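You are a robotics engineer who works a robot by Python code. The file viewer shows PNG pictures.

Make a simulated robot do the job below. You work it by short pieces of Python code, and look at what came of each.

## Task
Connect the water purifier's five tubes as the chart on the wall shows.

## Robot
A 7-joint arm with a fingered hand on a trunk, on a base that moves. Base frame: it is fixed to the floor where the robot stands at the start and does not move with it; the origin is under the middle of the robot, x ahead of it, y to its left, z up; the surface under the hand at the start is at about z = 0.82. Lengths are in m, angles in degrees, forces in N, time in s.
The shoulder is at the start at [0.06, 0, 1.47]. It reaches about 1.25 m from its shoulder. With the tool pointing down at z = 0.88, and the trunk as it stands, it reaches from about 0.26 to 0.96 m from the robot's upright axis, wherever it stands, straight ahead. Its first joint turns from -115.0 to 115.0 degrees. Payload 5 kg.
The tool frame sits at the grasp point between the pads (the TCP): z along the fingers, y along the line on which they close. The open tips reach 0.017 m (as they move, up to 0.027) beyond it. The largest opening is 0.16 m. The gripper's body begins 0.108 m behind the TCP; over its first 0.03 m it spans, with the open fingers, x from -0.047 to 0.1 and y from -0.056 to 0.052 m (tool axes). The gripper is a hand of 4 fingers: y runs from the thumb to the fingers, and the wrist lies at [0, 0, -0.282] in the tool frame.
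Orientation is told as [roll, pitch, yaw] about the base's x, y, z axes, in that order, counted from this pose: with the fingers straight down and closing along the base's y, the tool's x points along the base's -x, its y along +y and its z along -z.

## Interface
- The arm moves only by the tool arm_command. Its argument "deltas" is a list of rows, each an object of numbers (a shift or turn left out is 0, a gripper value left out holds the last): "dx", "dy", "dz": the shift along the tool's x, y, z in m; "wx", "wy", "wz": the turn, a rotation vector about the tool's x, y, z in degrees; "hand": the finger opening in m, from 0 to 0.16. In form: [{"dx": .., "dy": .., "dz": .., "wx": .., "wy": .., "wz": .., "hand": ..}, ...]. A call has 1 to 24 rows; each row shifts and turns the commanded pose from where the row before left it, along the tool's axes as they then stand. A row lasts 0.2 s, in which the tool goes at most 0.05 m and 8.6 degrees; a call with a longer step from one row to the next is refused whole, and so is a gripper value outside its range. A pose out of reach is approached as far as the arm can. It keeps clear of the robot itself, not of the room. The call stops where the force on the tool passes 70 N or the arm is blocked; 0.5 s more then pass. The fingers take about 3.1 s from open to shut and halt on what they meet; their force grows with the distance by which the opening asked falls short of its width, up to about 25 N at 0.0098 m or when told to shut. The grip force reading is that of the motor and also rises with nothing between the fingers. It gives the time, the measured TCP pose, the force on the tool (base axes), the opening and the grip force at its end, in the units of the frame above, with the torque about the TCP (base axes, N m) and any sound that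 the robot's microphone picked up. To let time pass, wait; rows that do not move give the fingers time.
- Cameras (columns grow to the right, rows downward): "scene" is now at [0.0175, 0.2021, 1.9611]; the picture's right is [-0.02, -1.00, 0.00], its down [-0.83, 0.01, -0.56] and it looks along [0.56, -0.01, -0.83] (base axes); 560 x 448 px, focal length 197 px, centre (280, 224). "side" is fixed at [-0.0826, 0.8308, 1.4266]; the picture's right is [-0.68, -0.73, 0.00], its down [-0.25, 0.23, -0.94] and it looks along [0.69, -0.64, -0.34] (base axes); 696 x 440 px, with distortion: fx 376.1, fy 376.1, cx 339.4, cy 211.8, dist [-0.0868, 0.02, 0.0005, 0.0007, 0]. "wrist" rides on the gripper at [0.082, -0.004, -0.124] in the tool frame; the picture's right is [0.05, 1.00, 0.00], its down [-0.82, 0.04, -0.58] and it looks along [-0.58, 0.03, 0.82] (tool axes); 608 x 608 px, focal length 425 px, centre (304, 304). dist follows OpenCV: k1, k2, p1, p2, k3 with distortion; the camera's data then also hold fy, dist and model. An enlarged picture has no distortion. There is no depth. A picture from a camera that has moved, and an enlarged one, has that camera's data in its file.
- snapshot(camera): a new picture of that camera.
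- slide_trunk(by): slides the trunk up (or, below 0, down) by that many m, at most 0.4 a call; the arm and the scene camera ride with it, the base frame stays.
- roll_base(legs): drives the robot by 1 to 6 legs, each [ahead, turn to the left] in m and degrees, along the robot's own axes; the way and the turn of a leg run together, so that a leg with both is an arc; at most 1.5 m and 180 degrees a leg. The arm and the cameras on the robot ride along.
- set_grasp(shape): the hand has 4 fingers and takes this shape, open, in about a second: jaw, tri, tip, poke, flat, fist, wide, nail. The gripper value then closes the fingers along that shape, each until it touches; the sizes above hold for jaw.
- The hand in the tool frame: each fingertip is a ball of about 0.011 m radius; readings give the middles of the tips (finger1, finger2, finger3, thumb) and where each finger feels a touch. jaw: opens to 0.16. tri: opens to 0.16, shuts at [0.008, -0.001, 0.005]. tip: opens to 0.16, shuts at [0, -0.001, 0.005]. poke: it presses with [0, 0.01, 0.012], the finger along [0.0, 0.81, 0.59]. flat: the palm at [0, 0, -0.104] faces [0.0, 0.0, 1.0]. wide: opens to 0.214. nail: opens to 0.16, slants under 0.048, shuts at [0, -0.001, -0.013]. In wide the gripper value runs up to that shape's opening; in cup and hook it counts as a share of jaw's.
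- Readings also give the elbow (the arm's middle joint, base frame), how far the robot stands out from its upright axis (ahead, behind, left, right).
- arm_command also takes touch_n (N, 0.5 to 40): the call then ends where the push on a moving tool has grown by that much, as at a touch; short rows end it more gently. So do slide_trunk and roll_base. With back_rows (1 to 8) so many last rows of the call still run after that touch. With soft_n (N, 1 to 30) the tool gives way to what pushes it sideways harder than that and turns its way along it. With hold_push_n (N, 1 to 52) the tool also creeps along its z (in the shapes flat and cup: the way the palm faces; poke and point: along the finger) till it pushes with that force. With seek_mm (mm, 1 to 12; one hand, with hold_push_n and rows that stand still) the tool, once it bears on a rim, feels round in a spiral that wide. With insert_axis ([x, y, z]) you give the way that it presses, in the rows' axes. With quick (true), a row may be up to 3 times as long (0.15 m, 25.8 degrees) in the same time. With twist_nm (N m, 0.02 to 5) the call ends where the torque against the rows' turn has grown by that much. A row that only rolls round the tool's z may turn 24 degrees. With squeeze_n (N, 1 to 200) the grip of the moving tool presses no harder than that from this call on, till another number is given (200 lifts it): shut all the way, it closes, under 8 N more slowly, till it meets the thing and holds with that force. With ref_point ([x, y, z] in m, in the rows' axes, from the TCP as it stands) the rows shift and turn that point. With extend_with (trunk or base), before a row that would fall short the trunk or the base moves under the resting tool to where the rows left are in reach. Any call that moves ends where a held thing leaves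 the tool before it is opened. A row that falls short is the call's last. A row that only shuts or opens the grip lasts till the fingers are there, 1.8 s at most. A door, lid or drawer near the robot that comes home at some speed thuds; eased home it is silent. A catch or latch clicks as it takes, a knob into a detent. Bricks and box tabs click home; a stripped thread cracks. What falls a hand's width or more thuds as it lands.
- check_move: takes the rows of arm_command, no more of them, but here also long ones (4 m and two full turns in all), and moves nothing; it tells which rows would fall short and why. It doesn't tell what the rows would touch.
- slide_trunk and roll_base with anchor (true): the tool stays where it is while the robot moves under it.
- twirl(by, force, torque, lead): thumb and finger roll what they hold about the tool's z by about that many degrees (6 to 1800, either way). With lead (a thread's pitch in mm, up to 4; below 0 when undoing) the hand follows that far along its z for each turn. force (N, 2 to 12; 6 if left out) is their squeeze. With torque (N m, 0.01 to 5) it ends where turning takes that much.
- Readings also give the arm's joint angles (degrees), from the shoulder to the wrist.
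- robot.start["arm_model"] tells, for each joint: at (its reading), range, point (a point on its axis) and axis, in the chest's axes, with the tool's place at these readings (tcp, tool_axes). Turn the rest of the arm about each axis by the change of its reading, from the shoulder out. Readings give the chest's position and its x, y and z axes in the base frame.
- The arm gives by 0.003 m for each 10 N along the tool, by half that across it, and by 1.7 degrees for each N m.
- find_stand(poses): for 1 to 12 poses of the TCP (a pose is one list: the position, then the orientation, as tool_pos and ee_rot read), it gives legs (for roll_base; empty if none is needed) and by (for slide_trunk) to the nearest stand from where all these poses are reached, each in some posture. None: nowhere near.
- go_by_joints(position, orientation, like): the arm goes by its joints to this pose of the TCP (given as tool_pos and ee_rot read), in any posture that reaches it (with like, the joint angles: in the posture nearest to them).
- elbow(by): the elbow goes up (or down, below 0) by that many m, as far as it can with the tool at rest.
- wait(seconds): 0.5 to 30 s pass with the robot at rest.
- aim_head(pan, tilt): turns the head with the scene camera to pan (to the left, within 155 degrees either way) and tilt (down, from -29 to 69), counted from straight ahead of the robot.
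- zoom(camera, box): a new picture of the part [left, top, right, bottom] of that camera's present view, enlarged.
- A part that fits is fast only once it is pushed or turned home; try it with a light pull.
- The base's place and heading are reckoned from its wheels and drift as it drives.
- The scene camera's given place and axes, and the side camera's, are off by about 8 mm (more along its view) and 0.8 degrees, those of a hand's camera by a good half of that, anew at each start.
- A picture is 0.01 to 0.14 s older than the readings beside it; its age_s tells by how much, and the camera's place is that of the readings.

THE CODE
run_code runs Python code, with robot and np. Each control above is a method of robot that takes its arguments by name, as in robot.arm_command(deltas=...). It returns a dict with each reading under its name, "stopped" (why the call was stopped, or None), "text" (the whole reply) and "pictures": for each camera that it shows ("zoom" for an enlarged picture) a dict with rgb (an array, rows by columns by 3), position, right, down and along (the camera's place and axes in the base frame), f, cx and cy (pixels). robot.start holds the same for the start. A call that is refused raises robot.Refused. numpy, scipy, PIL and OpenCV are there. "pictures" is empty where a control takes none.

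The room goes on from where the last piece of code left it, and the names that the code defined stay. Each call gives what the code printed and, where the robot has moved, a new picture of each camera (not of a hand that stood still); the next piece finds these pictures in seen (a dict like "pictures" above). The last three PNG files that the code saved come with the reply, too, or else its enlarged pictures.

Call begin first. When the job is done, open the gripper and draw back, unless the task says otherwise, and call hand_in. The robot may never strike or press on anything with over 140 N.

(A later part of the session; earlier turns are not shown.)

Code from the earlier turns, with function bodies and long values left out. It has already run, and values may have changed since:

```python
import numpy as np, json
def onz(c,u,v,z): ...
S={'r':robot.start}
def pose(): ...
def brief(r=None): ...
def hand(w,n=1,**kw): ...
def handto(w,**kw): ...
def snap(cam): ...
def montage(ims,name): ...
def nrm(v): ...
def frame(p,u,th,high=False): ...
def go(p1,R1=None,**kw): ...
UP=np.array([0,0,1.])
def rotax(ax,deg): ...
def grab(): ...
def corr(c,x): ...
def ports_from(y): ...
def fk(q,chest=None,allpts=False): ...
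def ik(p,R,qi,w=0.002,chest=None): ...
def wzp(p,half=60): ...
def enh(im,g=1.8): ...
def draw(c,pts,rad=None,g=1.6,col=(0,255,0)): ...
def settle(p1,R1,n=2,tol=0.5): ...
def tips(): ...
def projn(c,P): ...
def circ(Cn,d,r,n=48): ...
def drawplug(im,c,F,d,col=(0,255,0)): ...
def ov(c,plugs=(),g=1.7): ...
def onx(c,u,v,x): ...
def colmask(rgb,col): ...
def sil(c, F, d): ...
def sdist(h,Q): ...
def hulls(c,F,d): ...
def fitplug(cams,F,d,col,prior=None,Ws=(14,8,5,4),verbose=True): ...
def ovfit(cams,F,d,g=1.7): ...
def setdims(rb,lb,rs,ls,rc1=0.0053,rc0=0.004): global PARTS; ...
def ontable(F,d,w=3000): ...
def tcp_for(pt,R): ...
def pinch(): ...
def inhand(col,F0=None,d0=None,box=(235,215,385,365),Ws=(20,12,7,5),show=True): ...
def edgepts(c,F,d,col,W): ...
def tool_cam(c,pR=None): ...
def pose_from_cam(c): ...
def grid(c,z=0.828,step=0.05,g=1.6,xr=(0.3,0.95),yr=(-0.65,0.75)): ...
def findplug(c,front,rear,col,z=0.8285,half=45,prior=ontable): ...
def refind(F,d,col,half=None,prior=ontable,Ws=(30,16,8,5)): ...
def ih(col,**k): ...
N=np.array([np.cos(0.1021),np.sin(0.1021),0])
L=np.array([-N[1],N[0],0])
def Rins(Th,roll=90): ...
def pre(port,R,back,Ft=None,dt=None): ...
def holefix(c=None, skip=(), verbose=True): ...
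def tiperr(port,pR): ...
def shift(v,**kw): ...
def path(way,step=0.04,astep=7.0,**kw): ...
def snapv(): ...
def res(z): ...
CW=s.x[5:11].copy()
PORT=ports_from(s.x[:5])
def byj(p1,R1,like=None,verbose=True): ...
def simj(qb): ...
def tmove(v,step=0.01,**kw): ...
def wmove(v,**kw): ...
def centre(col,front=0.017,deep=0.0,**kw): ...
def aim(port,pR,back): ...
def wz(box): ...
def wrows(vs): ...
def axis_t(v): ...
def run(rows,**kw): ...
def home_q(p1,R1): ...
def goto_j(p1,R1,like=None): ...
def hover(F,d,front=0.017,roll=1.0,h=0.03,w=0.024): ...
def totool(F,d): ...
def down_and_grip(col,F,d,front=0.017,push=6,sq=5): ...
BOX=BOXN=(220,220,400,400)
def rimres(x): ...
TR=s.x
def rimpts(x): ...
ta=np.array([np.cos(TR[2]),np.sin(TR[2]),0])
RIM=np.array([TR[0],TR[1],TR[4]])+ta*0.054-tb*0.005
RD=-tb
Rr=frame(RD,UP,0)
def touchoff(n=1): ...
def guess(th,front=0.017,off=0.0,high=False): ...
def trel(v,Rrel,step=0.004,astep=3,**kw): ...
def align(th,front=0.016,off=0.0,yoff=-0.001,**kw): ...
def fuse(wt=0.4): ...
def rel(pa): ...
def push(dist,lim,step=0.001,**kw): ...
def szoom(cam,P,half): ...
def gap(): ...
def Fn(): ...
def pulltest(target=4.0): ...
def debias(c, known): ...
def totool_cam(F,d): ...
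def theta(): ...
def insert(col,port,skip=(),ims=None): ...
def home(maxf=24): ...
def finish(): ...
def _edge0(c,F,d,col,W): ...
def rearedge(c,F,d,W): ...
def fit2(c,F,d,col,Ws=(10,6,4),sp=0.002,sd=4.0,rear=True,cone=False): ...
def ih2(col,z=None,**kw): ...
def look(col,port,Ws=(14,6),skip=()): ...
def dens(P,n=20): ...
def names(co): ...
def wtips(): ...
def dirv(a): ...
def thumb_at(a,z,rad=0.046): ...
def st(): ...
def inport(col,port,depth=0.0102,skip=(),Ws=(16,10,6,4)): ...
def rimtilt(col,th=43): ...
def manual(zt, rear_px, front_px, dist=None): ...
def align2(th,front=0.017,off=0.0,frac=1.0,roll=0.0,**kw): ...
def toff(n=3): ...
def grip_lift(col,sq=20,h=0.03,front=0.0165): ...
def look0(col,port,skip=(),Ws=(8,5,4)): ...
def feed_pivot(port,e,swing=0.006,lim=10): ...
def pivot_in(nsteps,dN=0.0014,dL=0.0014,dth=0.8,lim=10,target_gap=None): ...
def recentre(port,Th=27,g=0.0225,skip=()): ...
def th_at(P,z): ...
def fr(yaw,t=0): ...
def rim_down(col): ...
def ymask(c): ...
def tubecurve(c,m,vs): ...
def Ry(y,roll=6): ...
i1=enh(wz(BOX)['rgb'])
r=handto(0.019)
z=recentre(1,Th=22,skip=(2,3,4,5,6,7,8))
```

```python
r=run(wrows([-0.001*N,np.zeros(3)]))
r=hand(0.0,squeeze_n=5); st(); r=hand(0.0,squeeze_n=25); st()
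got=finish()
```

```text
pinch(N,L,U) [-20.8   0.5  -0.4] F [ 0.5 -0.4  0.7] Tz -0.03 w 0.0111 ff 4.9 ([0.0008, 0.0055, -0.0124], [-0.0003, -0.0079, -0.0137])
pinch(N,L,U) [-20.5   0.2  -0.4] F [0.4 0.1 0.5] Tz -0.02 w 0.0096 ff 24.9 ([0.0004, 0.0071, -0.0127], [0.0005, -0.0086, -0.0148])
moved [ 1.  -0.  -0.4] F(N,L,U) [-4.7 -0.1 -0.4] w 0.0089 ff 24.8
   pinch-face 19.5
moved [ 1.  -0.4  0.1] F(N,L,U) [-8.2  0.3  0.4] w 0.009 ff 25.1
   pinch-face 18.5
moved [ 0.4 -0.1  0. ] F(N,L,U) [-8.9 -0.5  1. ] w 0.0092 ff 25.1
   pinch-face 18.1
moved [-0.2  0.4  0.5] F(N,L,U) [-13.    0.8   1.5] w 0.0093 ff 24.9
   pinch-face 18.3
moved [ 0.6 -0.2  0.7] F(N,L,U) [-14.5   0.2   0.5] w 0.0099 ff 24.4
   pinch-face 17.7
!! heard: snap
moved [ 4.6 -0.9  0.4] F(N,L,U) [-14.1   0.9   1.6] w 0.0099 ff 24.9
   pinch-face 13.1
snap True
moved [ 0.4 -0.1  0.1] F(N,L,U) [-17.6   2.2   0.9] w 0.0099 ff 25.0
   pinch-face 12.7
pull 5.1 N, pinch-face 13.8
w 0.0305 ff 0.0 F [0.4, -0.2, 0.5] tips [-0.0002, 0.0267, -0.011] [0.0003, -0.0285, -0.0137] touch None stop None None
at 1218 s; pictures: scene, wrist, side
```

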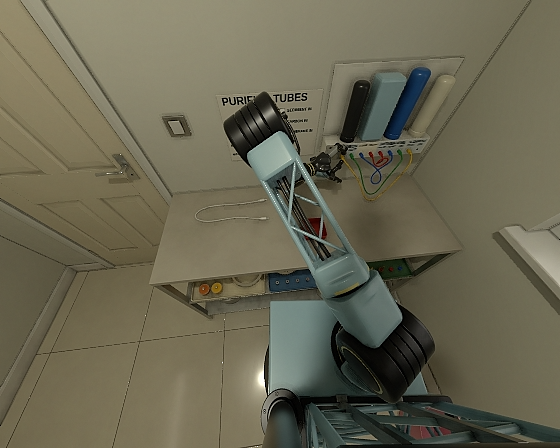

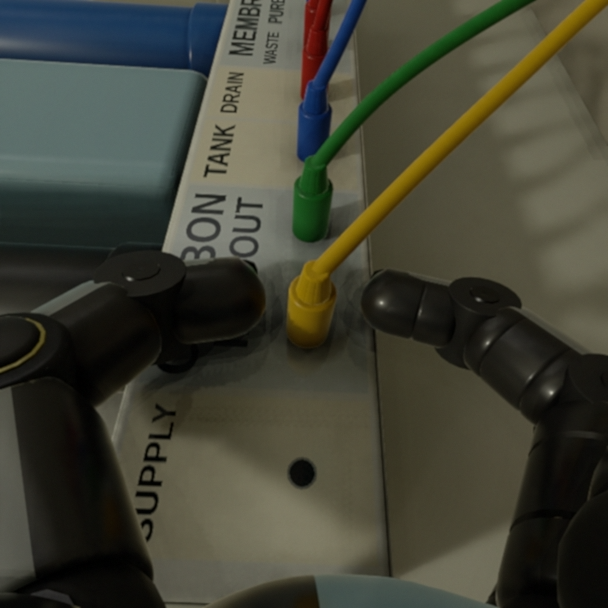

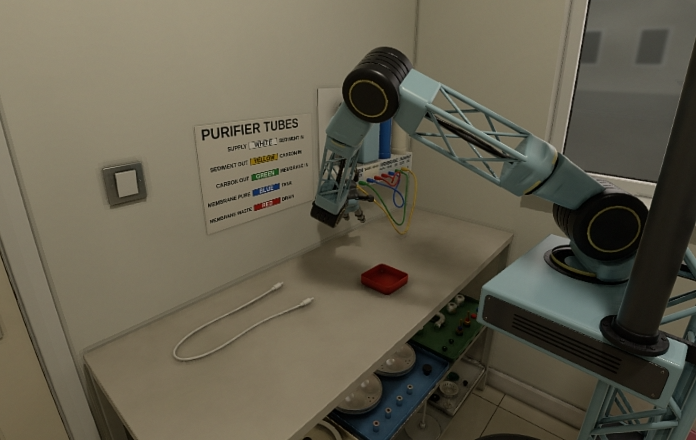

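```python
r=wmove(-0.012*N+0.03*L); r=wmove(-0.06*N+0.06*L+0.02*UP); r=wmove(-0.14*N+0.03*UP); brief(r)
print(RIM,RD,ta,Rr,TR)
R1=fr(-90,0); p1=np.array([0.67,0.30,1.05])
q,e=home_q(p1,R1); print(q.round(0),e); simj(q)
```

```text
t 1225.1 pos [0.6146, -0.0417, 1.0941] rot [-90.1, -0.1, 27.9] F [-0.5, 0.2, 0.0] T [0.02, -0.01, -0.02] w 0.0299 ff 0.0 stop None
   q [-52.7, 41.9, -30.3, 131.3, -84.8, 70.9, -11.9] elbow [0.2961, 0.2782, 1.514]
[0.6143 0.0357 0.8485] [ 0.0101 -0.9999 -0.    ] [0.9999 0.0101 0.    ] [[-0.0101  0.9999  0.    ]
 [ 0.9999  0.0101 -0.    ]
 [ 0.      0.     -1.    ]] [0.5602 0.0402 0.0101 0.0538 0.8485]
[-26.  30.  -0.  97.   0.  53.  26.] 0.00021960093154458482
tcp range [ 0.5956 -0.0418  0.9863] [0.67   0.3    1.0925]
at 1225 s; pictures: scene, wrist, side
```

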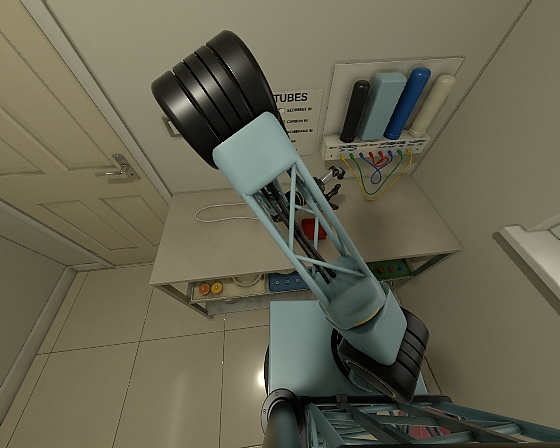

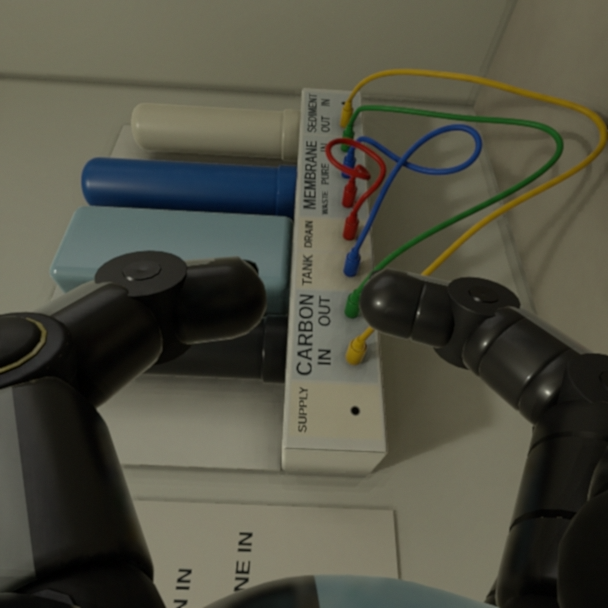

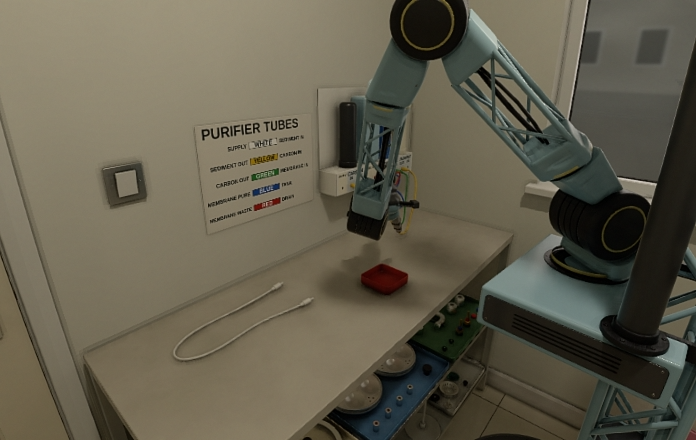

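```python
goto_j(np.array([0.65,0.30,1.05]),R1)
r=go([0.69,0.36,0.95],R1); brief(r)
```

```text
q [-27.  28.  -0. 100.   0.  52.  27.] 0.0
tcp range [ 0.5875 -0.0418  0.9869] [0.65   0.3    1.0925]
t 1228.8 pos [0.6494, 0.3, 1.0508] rot [0.0, 0.1, -89.7] F [-0.1, -0.5, 0.5] T [0.03, 0.01, 0.02] w 0.0299 ff 0.1 stop None
   q [-26.8, 28.2, 0.1, 100.3, 0.1, 51.6, 26.7] elbow [0.3031, 0.1239, 1.5844]
t 1230.1 pos [0.6908, 0.3593, 0.9487] rot [0.0, -0.3, -90.5] F [-0.3, -0.4, 1.6] T [0.07, 0.0, 0.02] w 0.0299 ff 0.1 stop None
   q [-29.9, 41.0, -0.1, 92.0, -0.3, 47.2, 30.4] elbow [0.3736, 0.1779, 1.5139]
at 1230 s; pictures: scene, wrist, side
```

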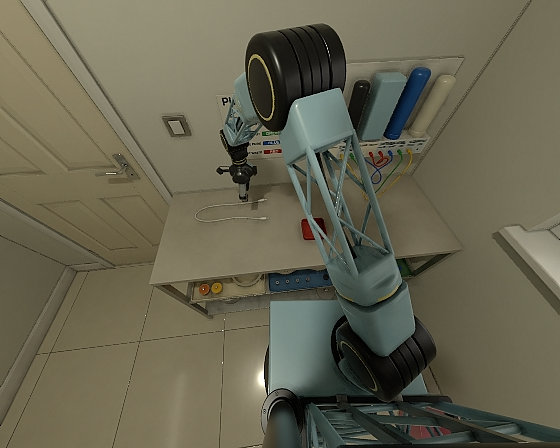

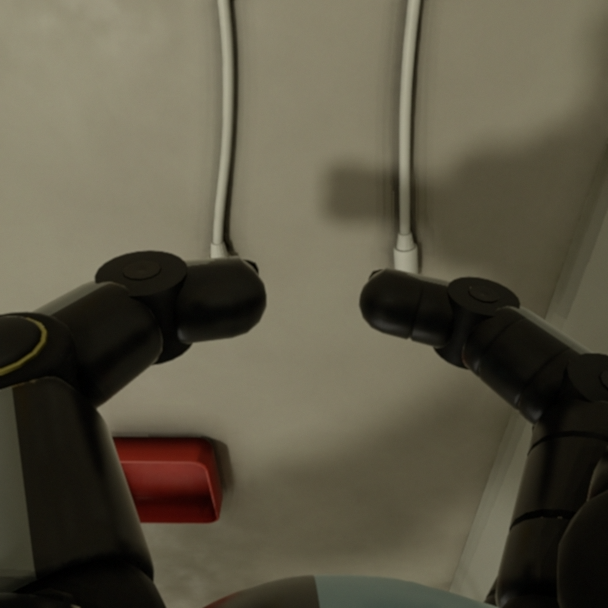

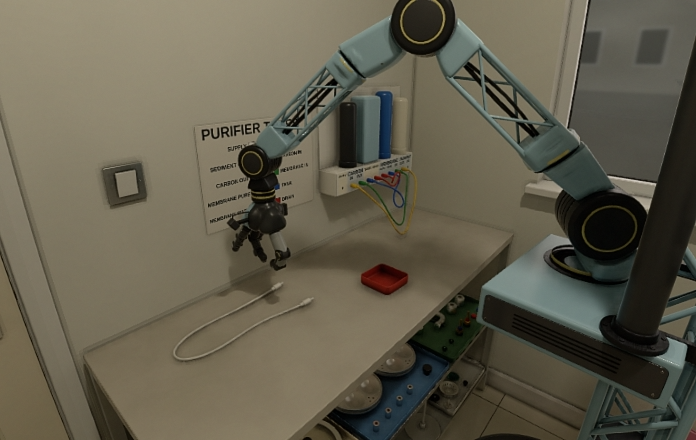

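```python
r=go([0.69,0.29,0.94],R1)
c=corr(snap('wrist'),CW)
za=wz([150,90,290,230]); zb=wz([340,90,480,230])
montage([enh(za['rgb']),enh(zb['rgb'])],'a.png')
```

```text
at 1231 s; pictures: scene, wrist, side, a.png
```

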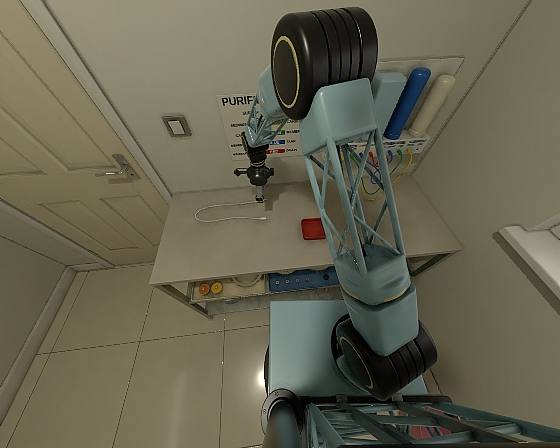

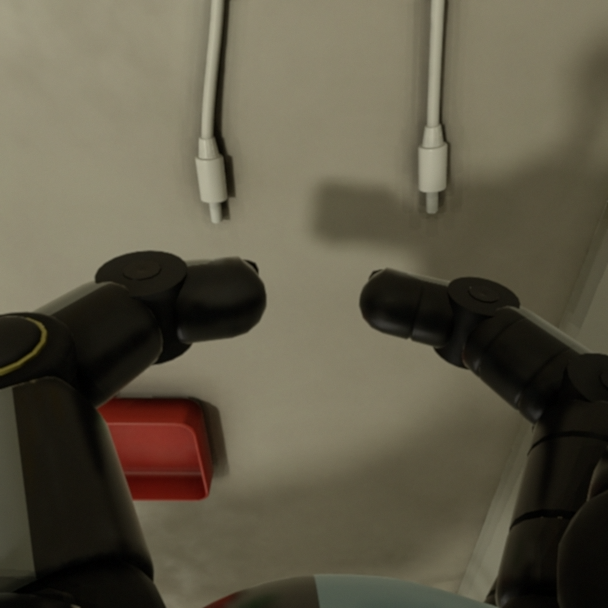

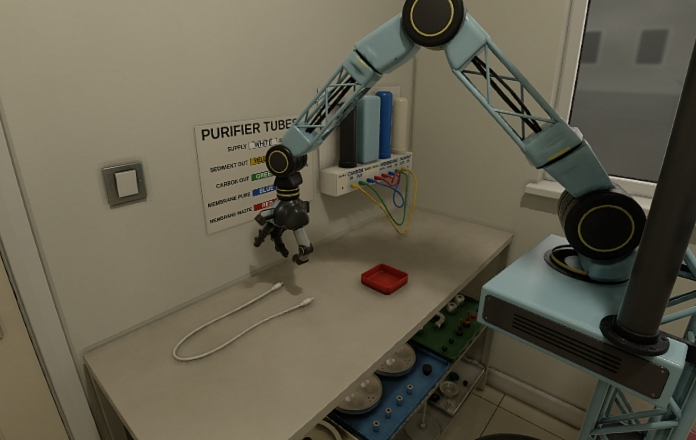

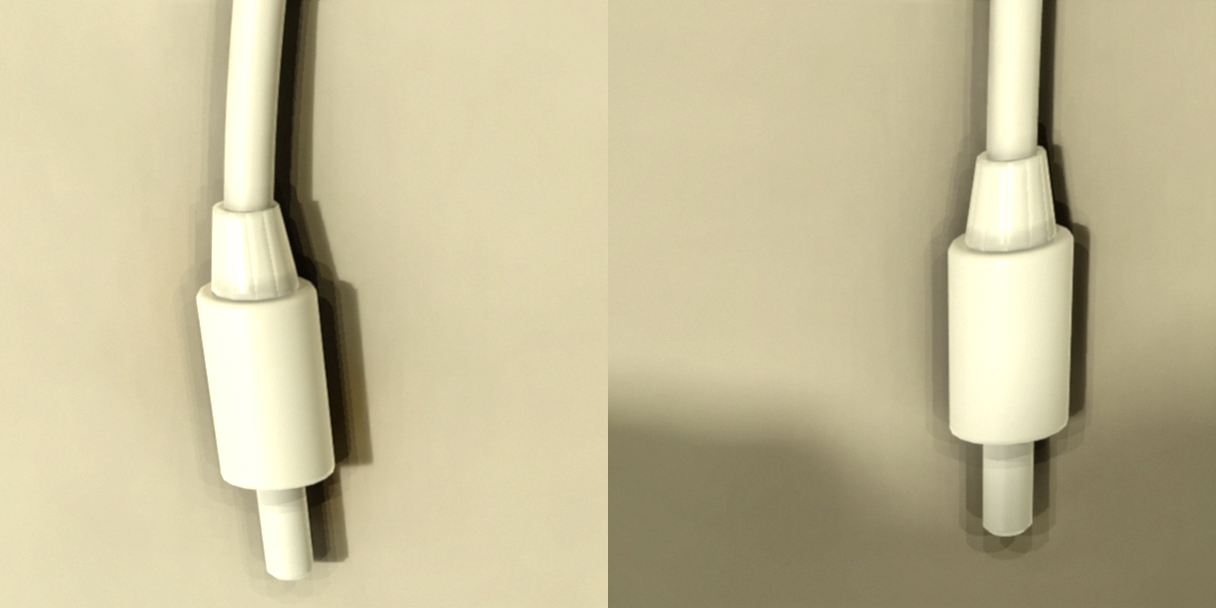

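```python
F,d,im=findplug(c,(432,189),(433,146),'white'); print(F,d,np.degrees(np.arctan2(d[1],d[0])))
F2,d2,im2=findplug(c,(213,199),(209,158),'white'); print(F2,d2,np.degrees(np.arctan2(d2[1],d2[0])))
Wp=PORT[0]+0.08*N
print('plug to wall',(Wp-F)@N)
for uv in [(590,290),(540,400),(490,540)]: print((Wp-onz(c,*uv,0.8205))@N)
print(S['r']['fingertips'])
montage([im,im2],'a.png')
```

```text
fit [0.7583 0.2894 0.8282] [ 0.2258 -0.9739 -0.0239] n [210] med 0.32
[0.7583 0.2894 0.8282] [ 0.2258 -0.9739 -0.0239] -76.94581514133145
fit [0.633  0.2753 0.8284] [ 0.0518 -0.9983 -0.0252] n [210] med 0.31
[0.633  0.2753 0.8284] [ 0.0518 -0.9983 -0.0252] -87.03136848033924
plug to wall 0.12549434371145937
0.005528104095209784
0.00945525435029577
0.002183601342261797
[[0.0301, 0.1241, -0.0143], [0.0003, 0.0251, -0.0107], [-0.0303, 0.1246, -0.0146], [0.0003, -0.0285, -0.0137]]
at 1231 s; pictures: a.png
```

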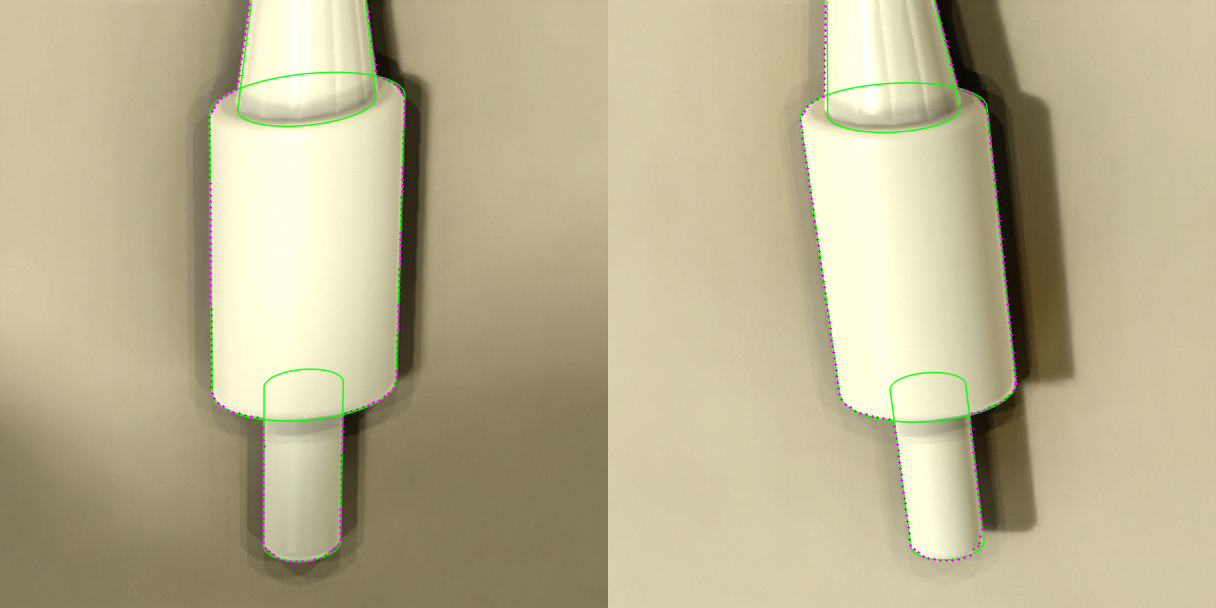

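```python
Fw,dw_=F.copy(),d.copy()
n_=dirv(10); Rg=rotax(n_,9)@frame(n_,UP,0)
gp=Fw-0.028*nrm([dw_[0],dw_[1],0])+0.03*n_; gp[2]=0.836
r=hand(0.002,squeeze_n=8)
way=[(np.array([0.69,0.29,0.95]),fr(-40,0)),(tcp_for(gp+[-0.03,0,0.09],Rg),Rg),(tcp_for(gp+[0,0,0.04],Rg),Rg)]
r=path(way); brief(r)
r=wmove([0,0,-0.04],step=0.005,touch_n=3); print(pinch())
```

```text
t 1237.1 pos [0.7795, 0.3238, 0.8631] rot [8.9, 0.2, 10.4] F [0.5, -0.3, -0.3] T [-0.01, -0.01, 0.03] w 0.0 ff 7.9 stop None
   q [-3.8, 56.1, 28.1, 82.1, -20.1, 45.5, -66.0] elbow [0.4946, 0.0508, 1.4119]
[0.7803 0.3217 0.8371]
at 1239 s; pictures: scene, wrist, side
```

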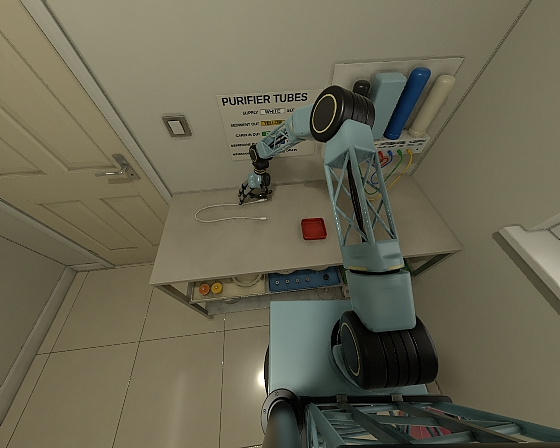

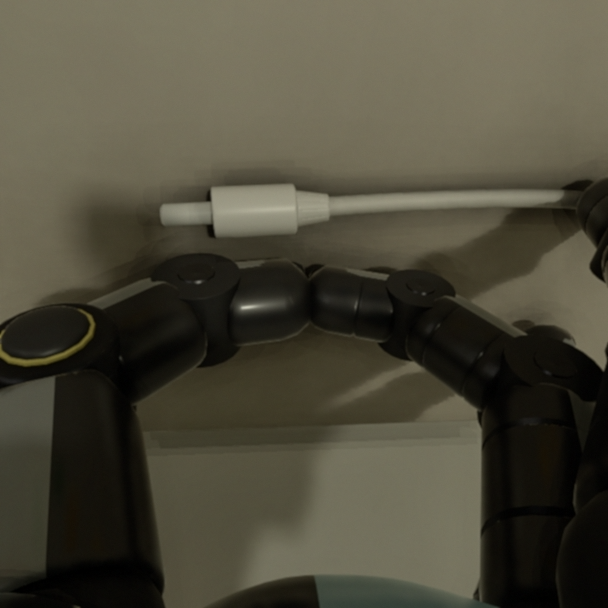

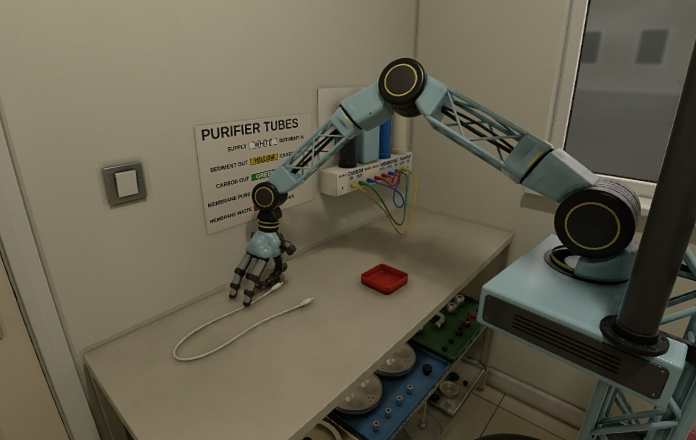

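```python
r=wmove([0,0,-0.002]); r=wmove(-0.058*n_,step=0.005); tips(); print(pinch())
r=wmove(0.012*n_,step=0.004); r=wmove([0,0,0.06],step=0.02)
r=path([(np.array([0.70,0.29,0.94]),fr(-40,0)),(np.array([0.69,0.28,0.94]),R1)]); brief(r)
```

```text
w 0.0 ff 7.5 F [0.9, 0.7, 2.7] tips [-0.0006, 0.0057, -0.0121] [0.0005, -0.0117, -0.0142] touch None stop None None
[0.7268 0.3119 0.8354]
t 1248.3 pos [0.6879, 0.2788, 0.9434] rot [-0.3, 0.3, -90.6] F [0.6, -0.1, 0.1] T [-0.01, 0.02, 0.01] w 0.0 ff 8.0 stop None
   q [-24.2, 38.1, -0.6, 98.9, 1.0, 43.1, 23.5] elbow [0.371, 0.1372, 1.528]
at 1248 s; pictures: scene, wrist, side
```

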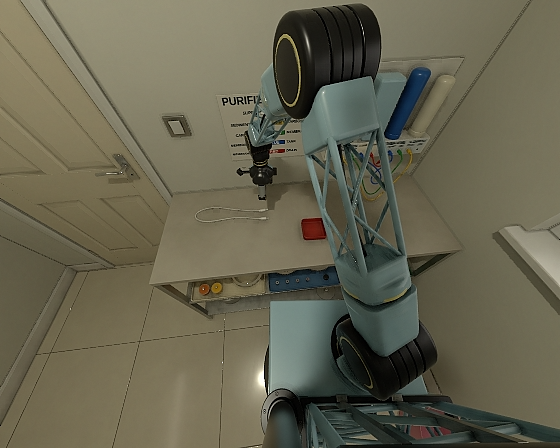

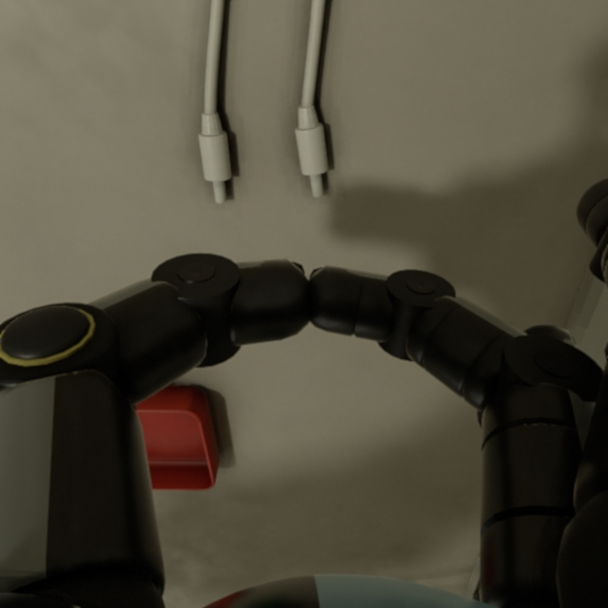

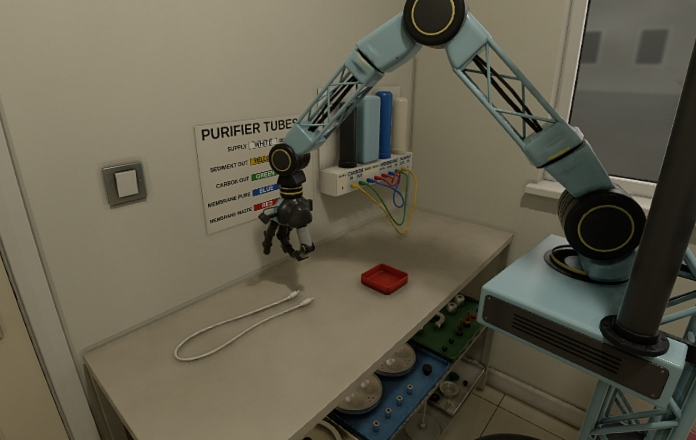

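```python
r=handto(0.024)
c=corr(snap('wrist'),CW)
F,d,im=findplug(c,(314,172),(310,127),'white'); print(F,d,np.degrees(np.arctan2(d[1],d[0])))
F2,d2,im2=findplug(c,(217,178),(213,135),'white'); print(F2,d2,np.degrees(np.arctan2(d2[1],d2[0])))
print(np.linalg.norm(F-F2))
montage([im,im2],'a.png')
```

```text
fit [0.6878 0.2804 0.8283] [ 0.1974 -0.9802 -0.0189] n [213] med 0.25
[0.6878 0.2804 0.8283] [ 0.1974 -0.9802 -0.0189] -78.61572861381984
fit [0.6328 0.2741 0.8286] [ 0.0522 -0.9984 -0.0204] n [213] med 0.31
[0.6328 0.2741 0.8286] [ 0.0522 -0.9984 -0.0204] -87.01001680278542
0.05539477998194299
at 1249 s; pictures: scene, wrist, side, a.png
```

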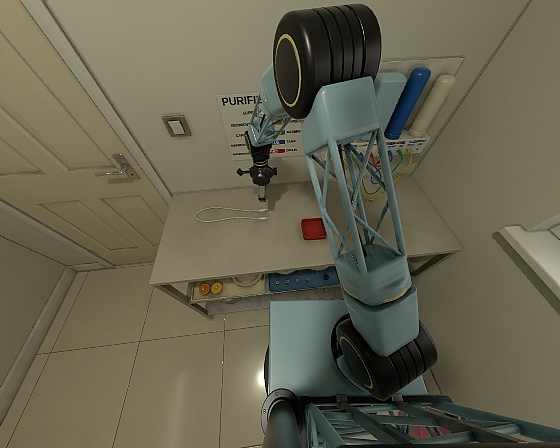

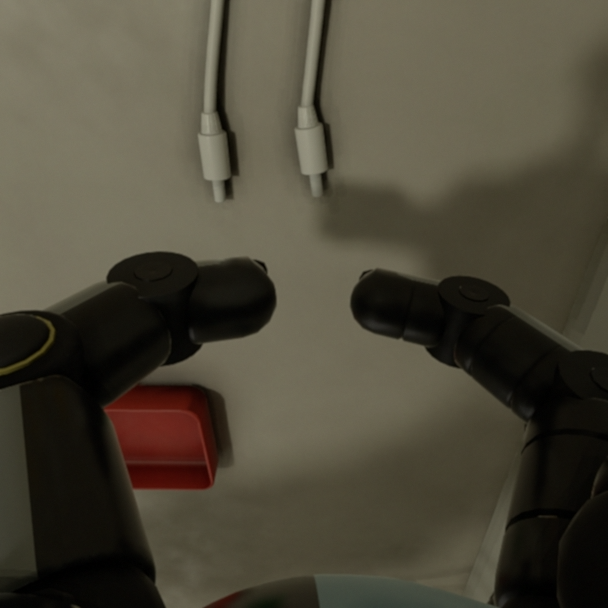

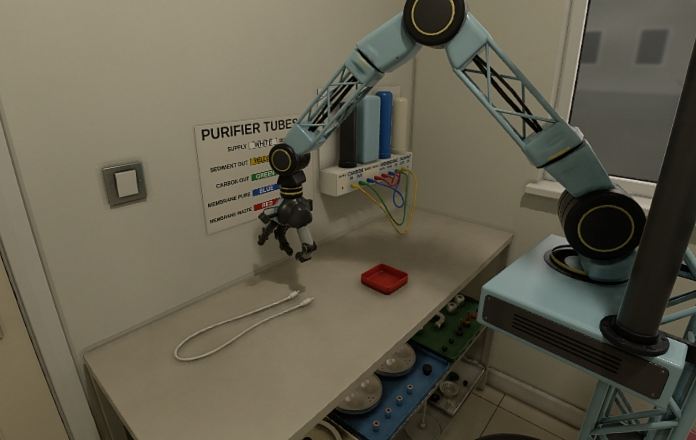

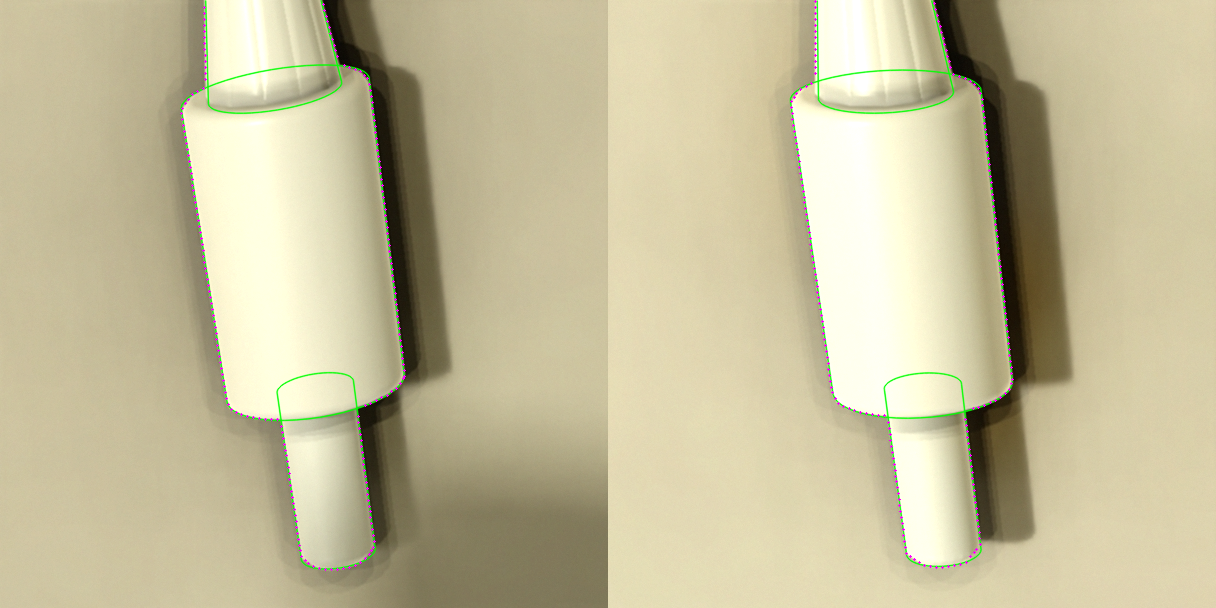

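```python
r=handto(0.08); ft=np.array(r['fingertips']); print(ft)
Rg=Ry(-83,roll=2)
mid=(F-0.02*d+F2-0.02*d2)/2+[0.002,0,0]; mid[2]=0.8205+0.013+0.003
p1=mid-Rg@ft[3]; print((p1+ft@Rg.T))
path([(p1+[0,0,0.05],Rg),(p1+[0,0,0.02],Rg)])
r=wmove([0,0,-0.02],step=0.004,touch_n=3); tips()
r=wmove(-0.028*Rg[:,1]*[1,1,0],step=0.004); tips()
r=wmove(0.008*Rg[:,1]*[1,1,0],step=0.004); r=wmove([0,0,0.05],step=0.02)
Rg=hover(F,d,front=0.015,roll=0.3,h=0.025)
F,d,im=refind(F,d,'white'); montage([im],'a.png')
```

```text
[[ 0.0293  0.1243 -0.0145]
 [ 0.0003  0.0497  0.007 ]
 [-0.0297  0.1249 -0.0153]
 [ 0.0001 -0.0514  0.0047]]
[[0.8299 0.3473 0.8618]
 [0.7601 0.3095 0.8377]
 [0.8376 0.2888 0.8626]
 [0.6598 0.297  0.8365]]
w 0.08 ff 0.0 F [0.5, 0.2, -0.7] tips [0.0003, 0.0497, 0.007] [0.0001, -0.0514, 0.0047] touch None stop None None
w 0.0799 ff 0.0 F [0.5, -0.2, 0.4] tips [0.0003, 0.0497, 0.007] [0.0001, -0.0514, 0.0047] touch None stop None None
fit [0.6871 0.2805 0.8277] [ 0.201  -0.9788 -0.039 ] n [139] med 0.21
at 1260 s; pictures: scene, wrist, side, a.png
```

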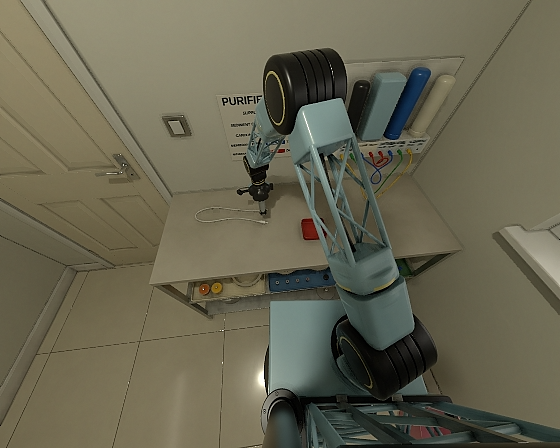

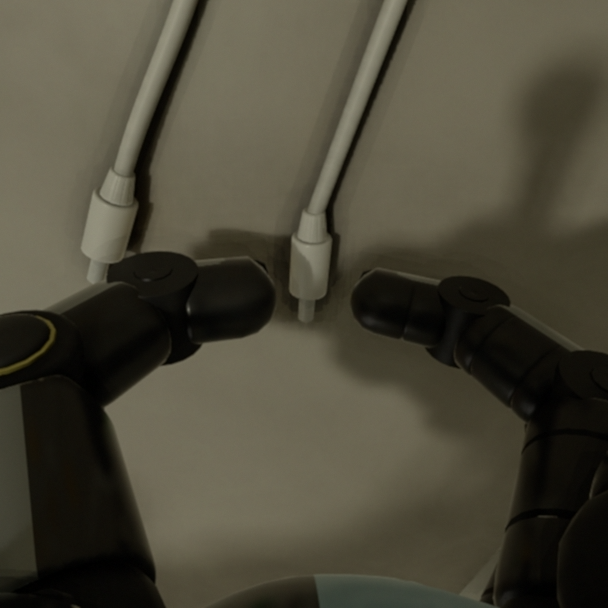

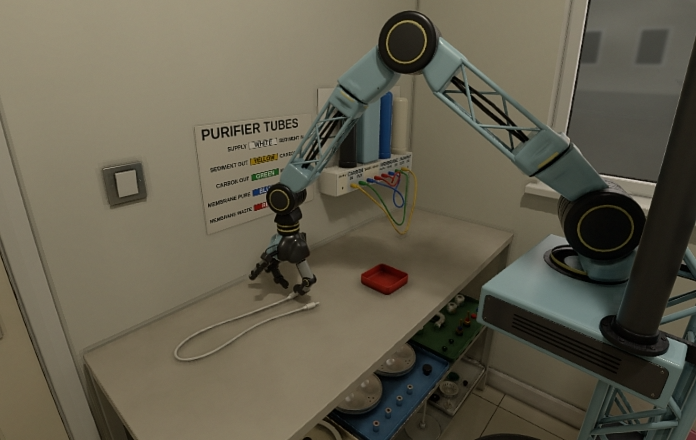

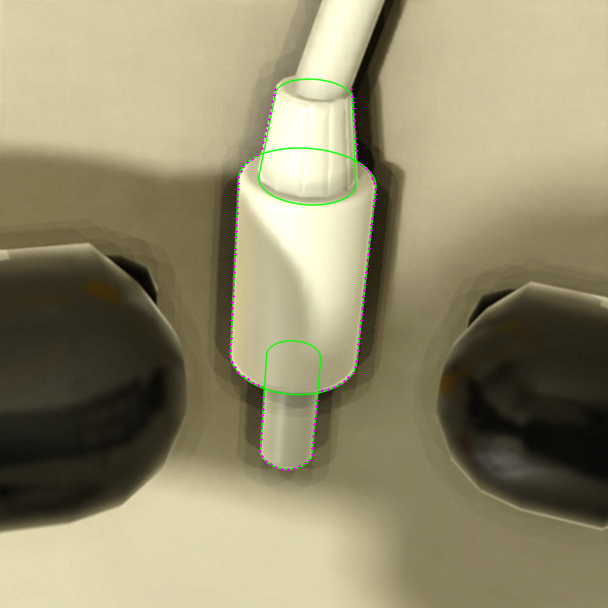

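```python
za=wz([30,90,230,290]); zb=wz([220,130,420,330])
montage([enh(za['rgb']),enh(zb['rgb'])],'a.png')
```

```text
at 1260 s; pictures: a.png
```

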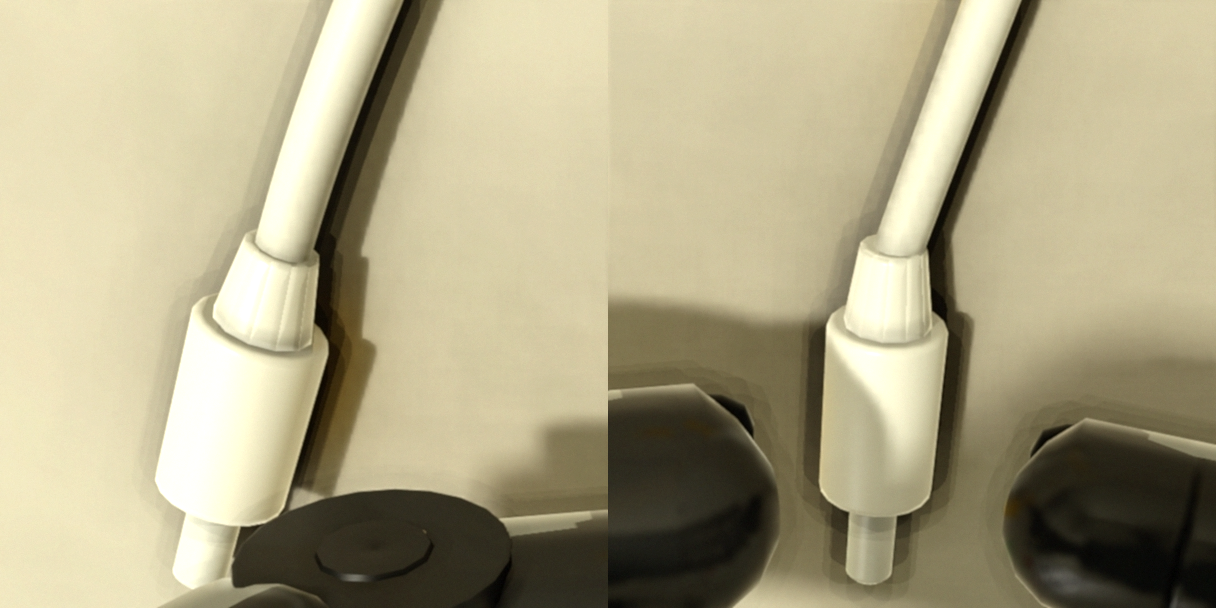

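```python
c=corr(snap('wrist'),CW)
F2=onz(c,104,254,0.8285); B2=onz(c,114,200,0.8285); d2=nrm(F2-B2); print(F2,np.degrees(np.arctan2(d2[1],d2[0])))
Fb,db=F.copy(),d.copy()
r=wmove([0,0,0.02])
Rg=hover(F2,d2,front=0.015,roll=0.3,h=0.035)
F,d,im=refind(F2,d2,'white'); print(np.degrees(np.arctan2(d[1],d[0]))); montage([im],'a.png')
```

```text
[0.6076 0.2765 0.8285] -98.65861320918164
fit [0.6077 0.2765 0.8278] [-0.1997 -0.9792 -0.0361] n [140] med 0.21
-101.52755153322813
at 1262 s; pictures: scene, wrist, side, a.png
```

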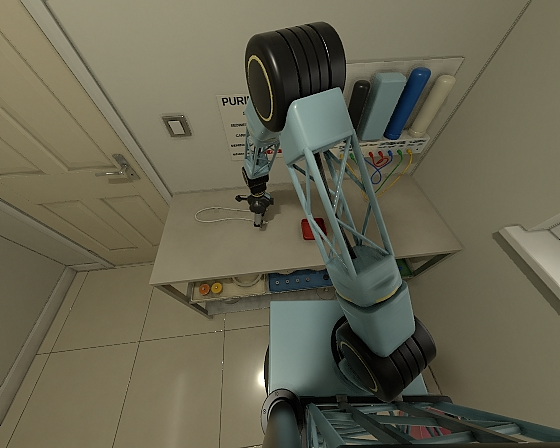

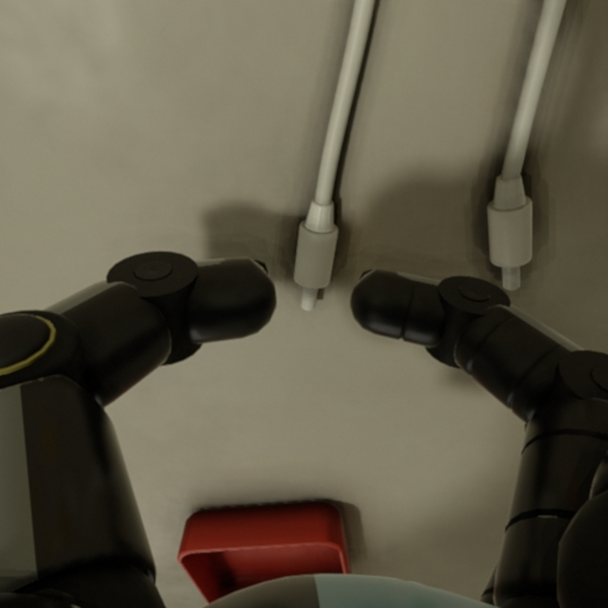

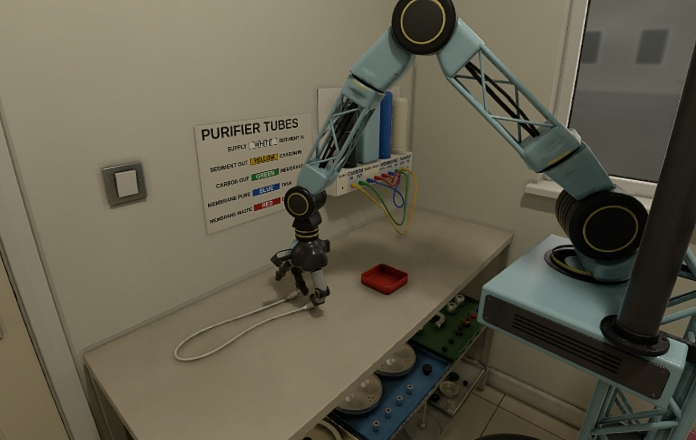

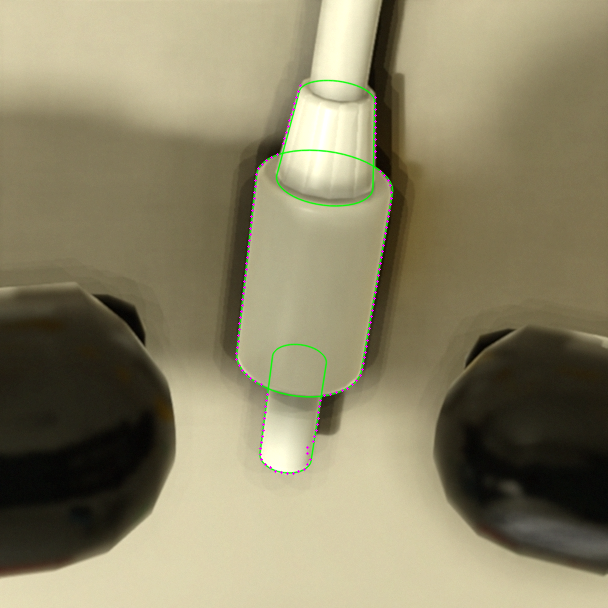

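```python
Rg=hover(F,d,front=0.015,roll=0.3,h=0.025)
ims=down_and_grip('white',F,d,front=0.015)
S['nostem']=False
out=grip_lift('white',front=0.015)
z1=szoom('side',pinch()+[0,0.05,0],40)
montage([out,z1['rgb']],'a.png')
```

```text
fit [0.6084 0.2779 0.8276] [-0.2035 -0.9785 -0.0329] n [142] med 0.2
STOPPED stopped in row 5: the force on the tool changed by as much as was asked; the commanded pos
w 0.0243 ff 0.1 F [-0.2, 0.0, 2.0] tips [-0.0002, 0.0217, -0.0116] [0.0002, -0.0234, -0.0132] touch [None, None, None, [0.0001, -0.0238, -0.0023]] stop stopped in row 5: the force on the tool changed by as much as was asked; the commanded pose now lies on the row's line, as far along as the tool got None
[0.6124 0.2933 0.8318]
w 0.0115 ff 7.2 F [0.7, 0.0, 9.0] tips [-0.0002, 0.0153, -0.0124] [-0.0005, -0.0192, -0.0137] touch [None, [0.0004, 0.0123, -0.0041], None, [0.0002, -0.016, -0.0047]] stop None None
[0.6128 0.2934 0.8318]
w 0.0081 ff 19.5 F [0.3, -0.1, -0.2] tips [0.0, 0.0123, -0.0127] [0.0002, -0.018, -0.015] touch [None, [-0.0001, 0.0064, -0.0105], None, [0.0005, -0.0095, -0.0131]] stop None None
inhand F [-0.0163 -0.0026 -0.0086] d [-0.9998 -0.0031 -0.0214] theta -1.2 yaw -0.2 front 16.2 off [-0.097  -1.5215  4.758 ] n 88
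at 1269 s; pictures: scene, wrist, side, a.png
```

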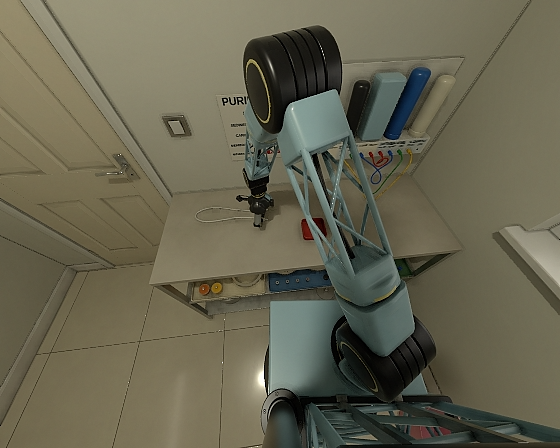

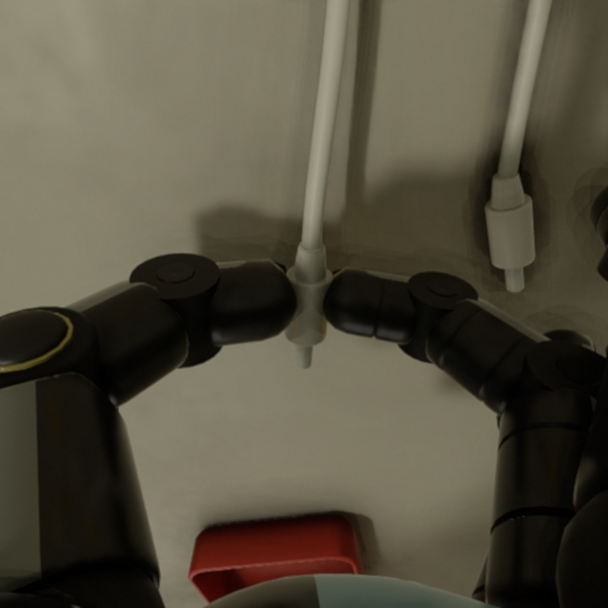

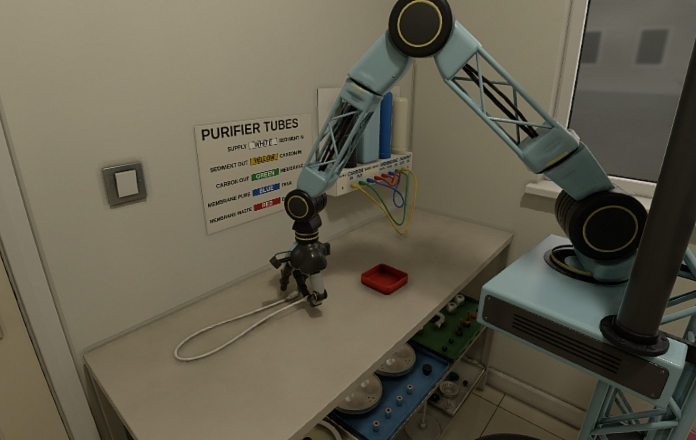

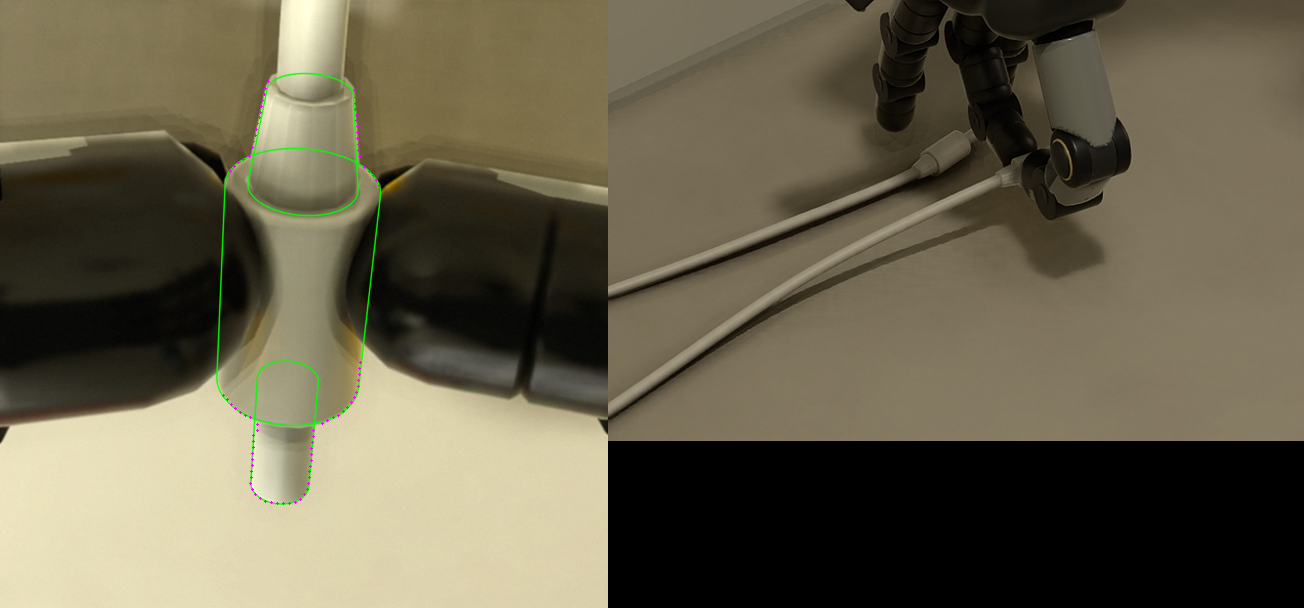

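```python
Rt=rotax(RD,3)@frame(RD,UP,8)
p0,R0_=pose()
way=[(p0+[0.002,-0.02,0.025],R0_),(tcp_for(RIM+[0.004,0.13,0.042],Rt),Rt),(tcp_for(RIM+[0,0,0.035],Rt),Rt)]
r=path(way,step=0.012,astep=3); brief(r); tips()
im=ih('white',Ws=(14,8,5,4)); montage([im],'a.png')
```

```text
t 1274.6 pos [0.6162, 0.0351, 0.8725] rot [3.0, -8.3, -89.8] F [-0.3, -0.2, -0.3] T [0.0, -0.03, 0.01] w 0.0068 ff 19.4 stop None
   q [-15.9, 34.8, -9.5, 121.3, -8.3, 22.6, 15.3] elbow [0.3698, 0.0811, 1.5505]
w 0.0068 ff 19.4 F [-0.3, -0.2, -0.3] tips [0.0, 0.0123, -0.0127] [0.0002, -0.018, -0.015] touch [None, [0.0008, 0.0062, -0.0095], None, [0.0001, -0.0085, -0.0114]] stop None None
inhand F [-0.0165 -0.0022 -0.0078] d [-0.9997 -0.0003 -0.0242] theta -1.4 yaw -0.0 front 16.4 off [-0.134  -1.2336  5.5582] n 88
at 1275 s; pictures: scene, wrist, side, a.png
```

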